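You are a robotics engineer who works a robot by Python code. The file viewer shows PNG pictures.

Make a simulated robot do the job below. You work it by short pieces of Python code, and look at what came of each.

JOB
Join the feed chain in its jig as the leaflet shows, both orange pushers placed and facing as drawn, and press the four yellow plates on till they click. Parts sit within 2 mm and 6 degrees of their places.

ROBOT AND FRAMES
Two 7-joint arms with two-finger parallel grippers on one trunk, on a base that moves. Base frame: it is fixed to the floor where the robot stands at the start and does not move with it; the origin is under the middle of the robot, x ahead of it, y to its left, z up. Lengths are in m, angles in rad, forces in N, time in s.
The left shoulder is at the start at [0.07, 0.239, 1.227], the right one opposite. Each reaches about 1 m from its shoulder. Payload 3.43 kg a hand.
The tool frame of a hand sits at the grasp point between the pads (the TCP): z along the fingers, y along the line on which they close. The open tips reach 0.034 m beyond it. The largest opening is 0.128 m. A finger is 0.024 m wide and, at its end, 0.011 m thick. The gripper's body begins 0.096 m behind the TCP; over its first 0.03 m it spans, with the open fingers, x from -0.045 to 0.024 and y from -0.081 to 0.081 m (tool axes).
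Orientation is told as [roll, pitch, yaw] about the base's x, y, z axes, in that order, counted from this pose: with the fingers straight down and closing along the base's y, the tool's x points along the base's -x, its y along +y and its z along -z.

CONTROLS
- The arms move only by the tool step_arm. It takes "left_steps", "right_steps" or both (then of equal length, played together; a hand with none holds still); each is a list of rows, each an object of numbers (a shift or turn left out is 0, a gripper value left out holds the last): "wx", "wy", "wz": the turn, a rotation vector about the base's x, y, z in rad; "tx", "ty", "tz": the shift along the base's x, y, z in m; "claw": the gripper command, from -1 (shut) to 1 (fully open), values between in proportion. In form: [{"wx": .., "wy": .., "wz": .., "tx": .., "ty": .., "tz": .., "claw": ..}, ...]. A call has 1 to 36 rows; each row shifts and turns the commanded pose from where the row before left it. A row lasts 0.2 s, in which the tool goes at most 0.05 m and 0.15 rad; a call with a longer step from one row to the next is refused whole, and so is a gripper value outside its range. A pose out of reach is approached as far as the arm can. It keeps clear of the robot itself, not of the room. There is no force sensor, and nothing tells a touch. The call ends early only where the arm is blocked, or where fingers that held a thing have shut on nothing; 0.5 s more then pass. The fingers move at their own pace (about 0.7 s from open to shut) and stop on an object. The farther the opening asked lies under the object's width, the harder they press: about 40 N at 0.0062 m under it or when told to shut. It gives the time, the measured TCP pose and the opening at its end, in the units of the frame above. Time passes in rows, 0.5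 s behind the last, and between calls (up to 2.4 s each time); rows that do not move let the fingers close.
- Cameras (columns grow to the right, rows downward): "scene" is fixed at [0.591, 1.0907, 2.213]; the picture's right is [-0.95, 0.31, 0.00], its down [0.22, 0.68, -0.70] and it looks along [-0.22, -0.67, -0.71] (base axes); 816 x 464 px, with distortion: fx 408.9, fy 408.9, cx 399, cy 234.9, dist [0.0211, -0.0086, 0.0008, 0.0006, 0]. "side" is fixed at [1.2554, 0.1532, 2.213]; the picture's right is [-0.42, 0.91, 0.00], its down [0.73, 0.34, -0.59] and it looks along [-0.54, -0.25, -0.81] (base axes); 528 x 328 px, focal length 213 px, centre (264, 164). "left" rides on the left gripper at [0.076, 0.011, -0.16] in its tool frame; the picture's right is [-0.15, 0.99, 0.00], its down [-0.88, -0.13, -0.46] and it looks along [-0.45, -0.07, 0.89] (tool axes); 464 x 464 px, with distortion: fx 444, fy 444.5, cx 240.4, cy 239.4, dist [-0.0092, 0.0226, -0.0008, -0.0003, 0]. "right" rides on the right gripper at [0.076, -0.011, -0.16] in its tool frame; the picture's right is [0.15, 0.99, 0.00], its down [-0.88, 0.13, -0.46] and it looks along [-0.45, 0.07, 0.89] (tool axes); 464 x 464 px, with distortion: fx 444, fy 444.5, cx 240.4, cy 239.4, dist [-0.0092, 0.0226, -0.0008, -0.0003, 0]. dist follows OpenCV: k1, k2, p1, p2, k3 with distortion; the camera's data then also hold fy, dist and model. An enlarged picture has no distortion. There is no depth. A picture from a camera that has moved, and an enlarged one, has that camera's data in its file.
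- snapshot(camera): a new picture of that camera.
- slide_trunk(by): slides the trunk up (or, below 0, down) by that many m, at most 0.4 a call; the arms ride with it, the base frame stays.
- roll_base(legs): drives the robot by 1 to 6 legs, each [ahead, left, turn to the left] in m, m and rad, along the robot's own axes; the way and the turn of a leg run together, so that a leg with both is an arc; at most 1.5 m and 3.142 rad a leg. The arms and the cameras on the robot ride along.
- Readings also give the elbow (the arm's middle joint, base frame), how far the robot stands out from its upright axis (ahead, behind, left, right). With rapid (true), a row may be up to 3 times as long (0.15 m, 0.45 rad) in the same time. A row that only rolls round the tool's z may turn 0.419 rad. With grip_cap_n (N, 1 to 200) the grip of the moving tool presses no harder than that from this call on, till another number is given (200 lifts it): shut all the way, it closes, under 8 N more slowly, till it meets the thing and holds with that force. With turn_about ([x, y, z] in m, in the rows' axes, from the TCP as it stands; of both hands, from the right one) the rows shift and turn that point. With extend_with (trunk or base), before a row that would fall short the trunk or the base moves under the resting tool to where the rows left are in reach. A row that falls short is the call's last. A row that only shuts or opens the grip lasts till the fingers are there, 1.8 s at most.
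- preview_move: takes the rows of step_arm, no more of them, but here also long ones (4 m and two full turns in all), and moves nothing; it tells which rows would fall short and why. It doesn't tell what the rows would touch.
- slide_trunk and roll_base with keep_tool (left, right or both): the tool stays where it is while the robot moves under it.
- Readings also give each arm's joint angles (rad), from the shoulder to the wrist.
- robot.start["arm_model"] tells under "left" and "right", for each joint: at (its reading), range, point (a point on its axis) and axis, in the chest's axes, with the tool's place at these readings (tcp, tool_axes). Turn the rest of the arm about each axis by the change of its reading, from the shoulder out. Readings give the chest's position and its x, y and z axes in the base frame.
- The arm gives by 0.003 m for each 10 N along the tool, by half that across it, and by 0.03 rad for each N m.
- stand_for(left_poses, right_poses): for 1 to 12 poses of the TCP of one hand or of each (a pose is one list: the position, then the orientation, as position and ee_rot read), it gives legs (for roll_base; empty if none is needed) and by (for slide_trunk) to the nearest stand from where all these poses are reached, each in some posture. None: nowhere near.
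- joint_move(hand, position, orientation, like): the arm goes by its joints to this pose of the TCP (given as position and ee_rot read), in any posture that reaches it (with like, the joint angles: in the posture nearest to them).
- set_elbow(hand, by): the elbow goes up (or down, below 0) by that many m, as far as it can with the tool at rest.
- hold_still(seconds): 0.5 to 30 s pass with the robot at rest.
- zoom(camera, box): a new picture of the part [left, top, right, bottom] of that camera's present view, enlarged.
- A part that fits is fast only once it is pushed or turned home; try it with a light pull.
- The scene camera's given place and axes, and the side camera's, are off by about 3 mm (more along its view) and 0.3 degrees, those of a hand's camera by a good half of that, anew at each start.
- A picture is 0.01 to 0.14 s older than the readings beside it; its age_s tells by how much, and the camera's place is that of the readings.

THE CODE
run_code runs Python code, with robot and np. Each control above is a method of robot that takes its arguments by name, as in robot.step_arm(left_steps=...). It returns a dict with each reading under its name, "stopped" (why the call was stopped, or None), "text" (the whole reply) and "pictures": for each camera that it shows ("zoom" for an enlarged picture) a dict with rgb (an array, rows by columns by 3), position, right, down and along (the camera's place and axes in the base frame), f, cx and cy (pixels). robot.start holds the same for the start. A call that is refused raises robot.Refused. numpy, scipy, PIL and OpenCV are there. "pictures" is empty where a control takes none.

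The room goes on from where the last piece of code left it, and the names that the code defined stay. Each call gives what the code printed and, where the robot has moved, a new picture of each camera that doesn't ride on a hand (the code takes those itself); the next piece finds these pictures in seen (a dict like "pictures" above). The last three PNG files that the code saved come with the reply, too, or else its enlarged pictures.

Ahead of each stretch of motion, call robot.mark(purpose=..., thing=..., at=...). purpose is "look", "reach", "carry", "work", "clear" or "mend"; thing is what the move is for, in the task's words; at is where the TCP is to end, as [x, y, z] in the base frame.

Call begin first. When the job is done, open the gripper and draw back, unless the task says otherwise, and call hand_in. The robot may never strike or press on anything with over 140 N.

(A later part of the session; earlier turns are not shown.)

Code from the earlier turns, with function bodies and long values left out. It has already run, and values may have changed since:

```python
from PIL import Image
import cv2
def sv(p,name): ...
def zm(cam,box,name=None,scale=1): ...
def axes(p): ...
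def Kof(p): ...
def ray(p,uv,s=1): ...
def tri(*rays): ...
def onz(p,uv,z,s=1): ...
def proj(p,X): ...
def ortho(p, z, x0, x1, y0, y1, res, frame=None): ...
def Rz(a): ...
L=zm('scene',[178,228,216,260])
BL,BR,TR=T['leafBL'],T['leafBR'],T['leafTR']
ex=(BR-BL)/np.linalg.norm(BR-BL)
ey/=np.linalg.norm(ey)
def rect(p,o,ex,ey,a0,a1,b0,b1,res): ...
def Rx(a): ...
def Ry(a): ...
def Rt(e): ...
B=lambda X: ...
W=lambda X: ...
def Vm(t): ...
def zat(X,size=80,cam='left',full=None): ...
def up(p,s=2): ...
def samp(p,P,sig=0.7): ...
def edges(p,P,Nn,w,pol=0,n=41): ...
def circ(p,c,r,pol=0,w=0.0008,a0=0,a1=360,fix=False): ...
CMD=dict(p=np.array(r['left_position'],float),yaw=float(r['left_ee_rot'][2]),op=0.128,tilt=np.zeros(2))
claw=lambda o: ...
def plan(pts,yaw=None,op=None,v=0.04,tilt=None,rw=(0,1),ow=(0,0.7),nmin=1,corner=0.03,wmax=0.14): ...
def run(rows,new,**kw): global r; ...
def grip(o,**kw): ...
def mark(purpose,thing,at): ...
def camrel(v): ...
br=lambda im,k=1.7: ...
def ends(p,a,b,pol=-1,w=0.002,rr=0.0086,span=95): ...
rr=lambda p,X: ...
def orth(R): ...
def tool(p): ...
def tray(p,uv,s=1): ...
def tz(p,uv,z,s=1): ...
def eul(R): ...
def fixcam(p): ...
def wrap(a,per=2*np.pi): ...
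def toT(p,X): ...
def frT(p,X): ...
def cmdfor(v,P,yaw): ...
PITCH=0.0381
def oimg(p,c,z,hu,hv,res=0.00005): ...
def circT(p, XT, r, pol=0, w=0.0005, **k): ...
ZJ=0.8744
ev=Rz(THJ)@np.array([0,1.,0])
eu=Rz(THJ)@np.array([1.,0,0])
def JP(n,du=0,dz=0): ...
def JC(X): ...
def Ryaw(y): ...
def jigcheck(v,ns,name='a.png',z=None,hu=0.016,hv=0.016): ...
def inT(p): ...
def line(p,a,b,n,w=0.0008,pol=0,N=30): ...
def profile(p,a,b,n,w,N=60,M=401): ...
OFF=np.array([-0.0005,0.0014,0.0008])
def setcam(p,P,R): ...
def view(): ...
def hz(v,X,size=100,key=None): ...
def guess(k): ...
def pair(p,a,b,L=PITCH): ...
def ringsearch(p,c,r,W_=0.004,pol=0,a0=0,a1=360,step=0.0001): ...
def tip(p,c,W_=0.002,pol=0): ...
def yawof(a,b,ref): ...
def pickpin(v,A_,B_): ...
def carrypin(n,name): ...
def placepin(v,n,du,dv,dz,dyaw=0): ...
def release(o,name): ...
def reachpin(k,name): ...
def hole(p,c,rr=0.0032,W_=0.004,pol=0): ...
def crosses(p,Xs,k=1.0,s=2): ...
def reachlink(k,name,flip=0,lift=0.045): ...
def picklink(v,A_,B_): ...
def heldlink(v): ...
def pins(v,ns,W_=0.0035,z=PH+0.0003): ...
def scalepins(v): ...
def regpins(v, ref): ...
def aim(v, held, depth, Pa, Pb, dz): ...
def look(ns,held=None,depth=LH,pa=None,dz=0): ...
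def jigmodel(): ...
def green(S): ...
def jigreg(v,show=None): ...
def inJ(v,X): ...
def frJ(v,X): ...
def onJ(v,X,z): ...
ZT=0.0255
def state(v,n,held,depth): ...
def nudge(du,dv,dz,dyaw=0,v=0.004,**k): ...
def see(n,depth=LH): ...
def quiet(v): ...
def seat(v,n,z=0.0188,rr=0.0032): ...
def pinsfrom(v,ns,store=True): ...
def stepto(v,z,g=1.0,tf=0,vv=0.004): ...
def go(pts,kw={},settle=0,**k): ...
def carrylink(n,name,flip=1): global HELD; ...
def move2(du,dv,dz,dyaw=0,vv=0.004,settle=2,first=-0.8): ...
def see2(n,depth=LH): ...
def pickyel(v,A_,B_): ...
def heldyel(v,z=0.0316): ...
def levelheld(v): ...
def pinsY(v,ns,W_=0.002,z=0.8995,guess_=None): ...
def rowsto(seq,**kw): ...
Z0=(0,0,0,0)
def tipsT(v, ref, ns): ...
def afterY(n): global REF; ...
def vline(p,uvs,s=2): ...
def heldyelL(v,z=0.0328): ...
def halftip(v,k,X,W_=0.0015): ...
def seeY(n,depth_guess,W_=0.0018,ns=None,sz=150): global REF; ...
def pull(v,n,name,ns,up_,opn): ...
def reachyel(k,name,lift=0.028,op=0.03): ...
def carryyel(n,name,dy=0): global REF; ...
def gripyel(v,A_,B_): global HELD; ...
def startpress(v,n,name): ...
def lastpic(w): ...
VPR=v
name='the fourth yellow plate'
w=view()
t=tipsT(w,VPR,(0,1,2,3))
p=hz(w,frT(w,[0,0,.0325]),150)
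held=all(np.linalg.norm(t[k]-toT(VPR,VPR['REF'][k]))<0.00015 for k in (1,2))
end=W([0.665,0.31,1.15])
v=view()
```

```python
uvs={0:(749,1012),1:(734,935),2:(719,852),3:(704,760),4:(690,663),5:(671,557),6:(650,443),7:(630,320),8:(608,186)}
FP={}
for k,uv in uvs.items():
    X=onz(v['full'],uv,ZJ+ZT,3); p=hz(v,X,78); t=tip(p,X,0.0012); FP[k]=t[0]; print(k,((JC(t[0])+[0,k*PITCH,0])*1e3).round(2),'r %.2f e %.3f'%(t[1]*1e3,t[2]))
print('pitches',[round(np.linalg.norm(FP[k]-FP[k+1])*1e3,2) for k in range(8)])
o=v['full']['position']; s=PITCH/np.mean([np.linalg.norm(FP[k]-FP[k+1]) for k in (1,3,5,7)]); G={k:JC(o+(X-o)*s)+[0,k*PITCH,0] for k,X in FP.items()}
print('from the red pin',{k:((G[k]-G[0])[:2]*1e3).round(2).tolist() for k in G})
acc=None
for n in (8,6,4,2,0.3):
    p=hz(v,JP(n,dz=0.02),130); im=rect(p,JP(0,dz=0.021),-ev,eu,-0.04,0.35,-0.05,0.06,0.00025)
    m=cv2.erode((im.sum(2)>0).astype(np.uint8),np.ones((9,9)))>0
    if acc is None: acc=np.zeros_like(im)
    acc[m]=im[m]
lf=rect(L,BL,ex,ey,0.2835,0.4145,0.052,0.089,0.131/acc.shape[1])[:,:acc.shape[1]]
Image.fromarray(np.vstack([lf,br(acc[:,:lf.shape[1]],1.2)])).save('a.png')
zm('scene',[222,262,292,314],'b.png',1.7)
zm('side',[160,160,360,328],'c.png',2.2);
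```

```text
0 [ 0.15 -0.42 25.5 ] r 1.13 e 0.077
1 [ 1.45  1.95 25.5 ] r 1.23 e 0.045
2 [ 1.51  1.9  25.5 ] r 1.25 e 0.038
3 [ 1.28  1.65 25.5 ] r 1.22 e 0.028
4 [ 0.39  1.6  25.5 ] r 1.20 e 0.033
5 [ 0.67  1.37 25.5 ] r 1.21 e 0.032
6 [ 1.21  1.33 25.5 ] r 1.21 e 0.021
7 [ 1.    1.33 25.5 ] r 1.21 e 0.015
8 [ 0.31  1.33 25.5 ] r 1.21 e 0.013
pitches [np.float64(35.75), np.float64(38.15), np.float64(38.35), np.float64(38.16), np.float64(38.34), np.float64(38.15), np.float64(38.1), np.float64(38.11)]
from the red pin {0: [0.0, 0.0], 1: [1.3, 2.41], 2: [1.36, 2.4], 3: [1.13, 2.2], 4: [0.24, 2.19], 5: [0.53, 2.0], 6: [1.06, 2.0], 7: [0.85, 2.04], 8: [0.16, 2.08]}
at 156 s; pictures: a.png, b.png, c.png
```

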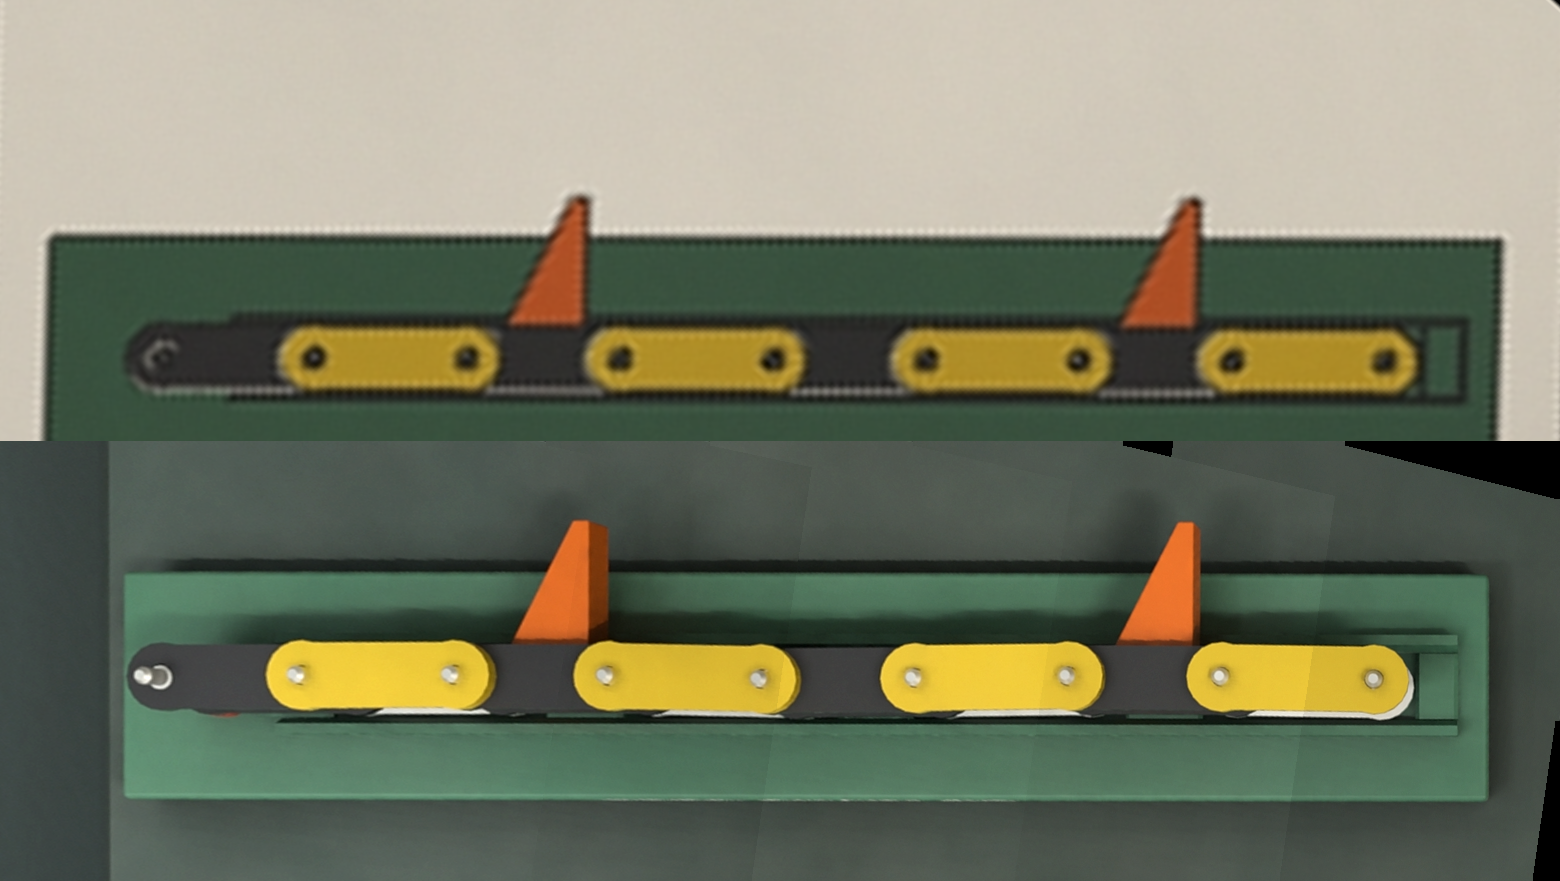

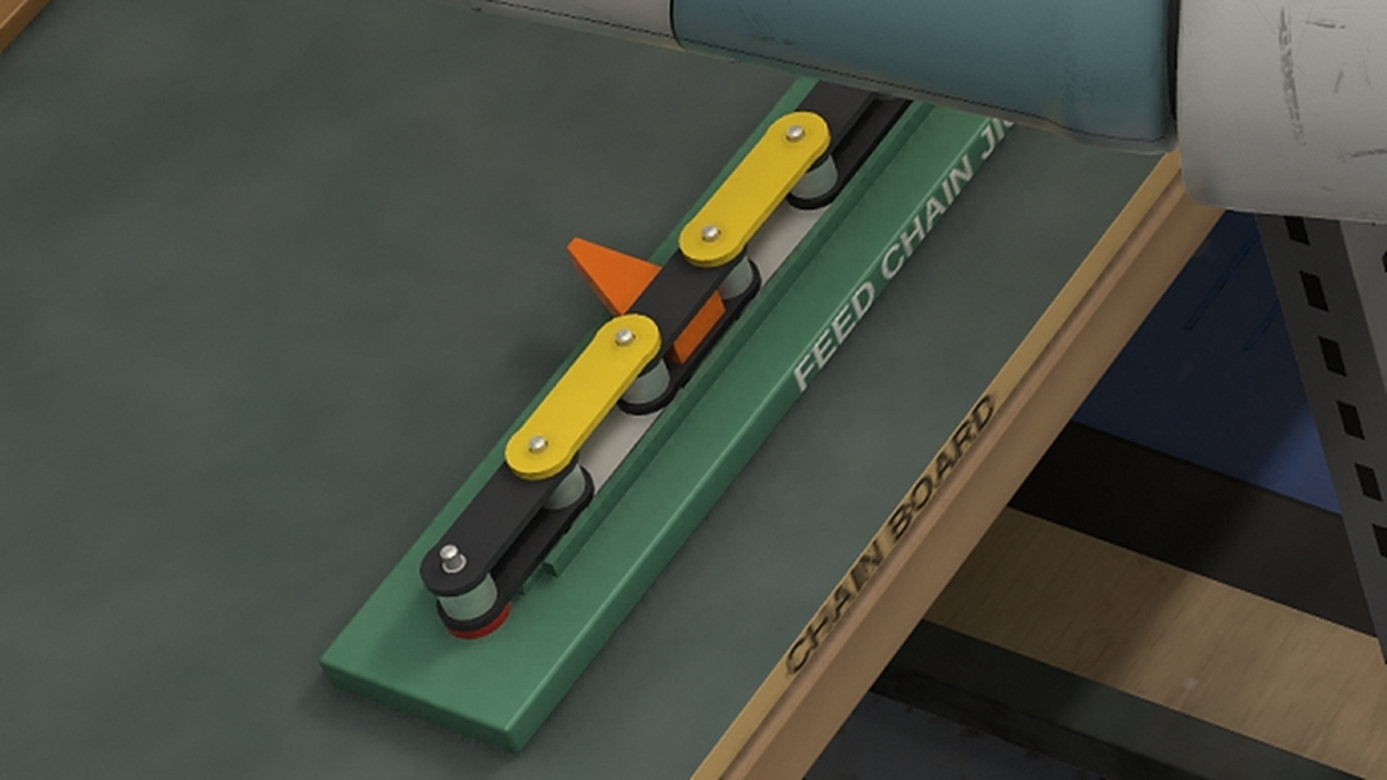

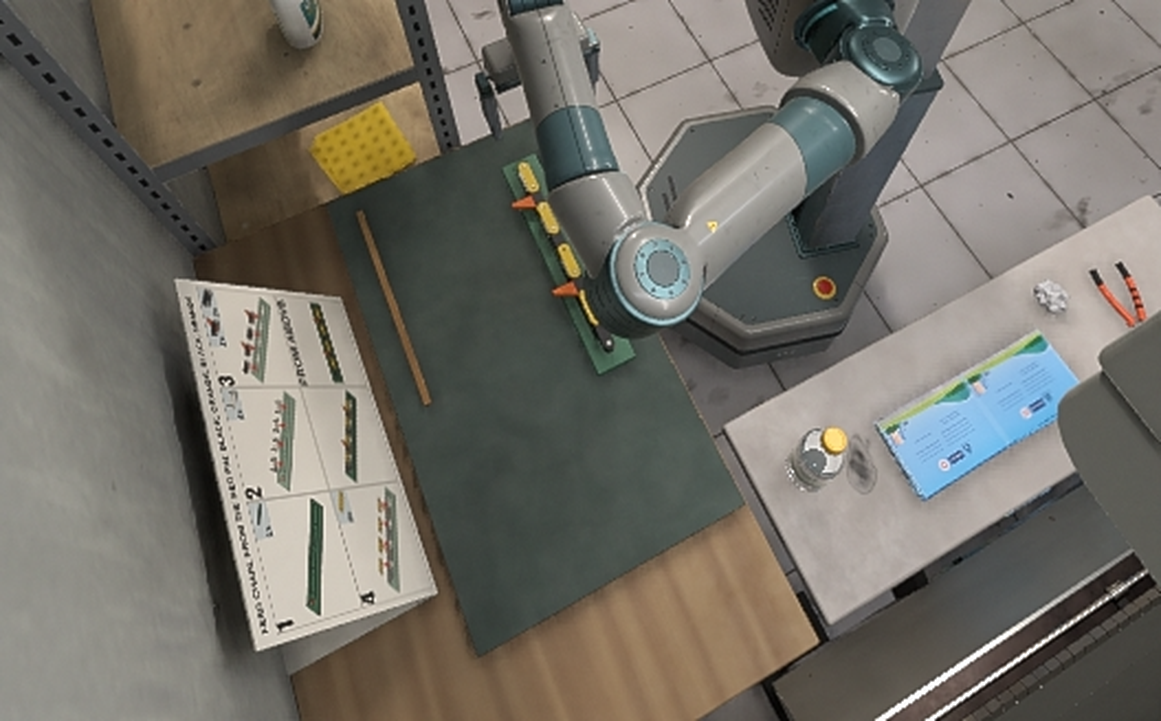

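```python
from PIL import Image
try:
    X=JP(0,du=0.001,dz=ZT)+0.002*ev
    p=hz(v,X,78)
    print('red tip fit', tip(p,X,0.0012))
    print('FP', np.round(np.array(FP),4) if not isinstance(FP,dict) else FP)
except Exception as e:
    print('recheck failed:', repr(e))
s=robot.snapshot(camera='left')
Image.fromarray(s['pictures']['left']['rgb']).save('final_left.png')
s2=robot.snapshot(camera='scene')
Image.fromarray(s2['pictures']['scene']['rgb']).save('final_scene.png')
print(s['text'][:1200])
```

```text
red tip fit (array([0.8963, 0.0023, 0.8999]), np.float64(0.0012376886009309183), 0.05784661988283418)
FP {0: array([0.8942, 0.0013, 0.8999]), 1: array([ 0.8727, -0.0272,  0.8999]), 2: array([ 0.8486, -0.0568,  0.8999]), 3: array([ 0.8242, -0.0863,  0.8999]), 4: array([ 0.7993, -0.1153,  0.8999]), 5: array([ 0.7753, -0.1452,  0.8999]), 6: array([ 0.7516, -0.1751,  0.8999]), 7: array([ 0.7274, -0.2045,  0.8999]), 8: array([ 0.7027, -0.2336,  0.8999])}
taken
at 156 s; pictures: final_left.png, final_scene.png
```

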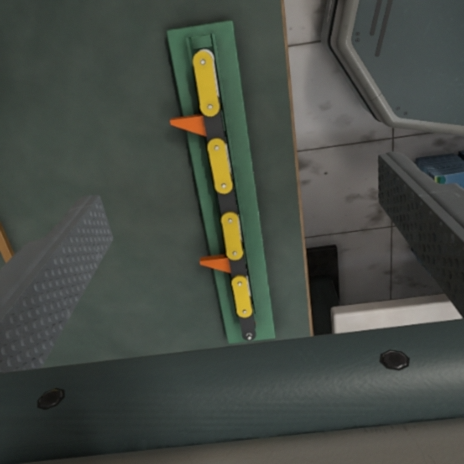

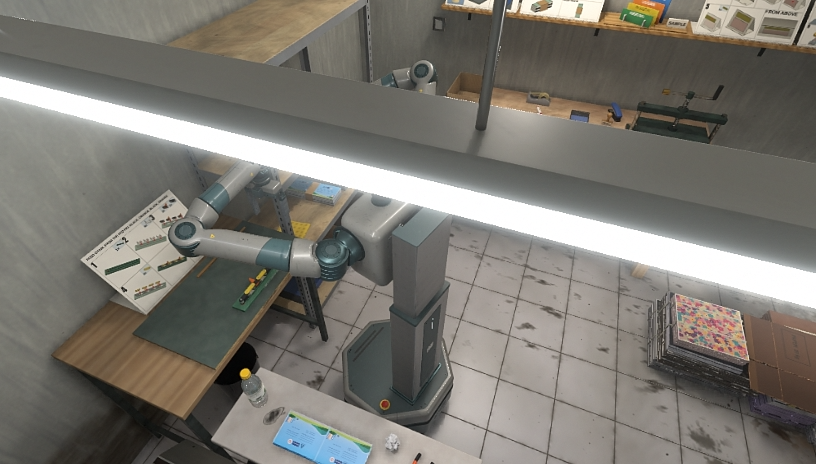

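Request:
hand_in()

```text
Handed in.
```

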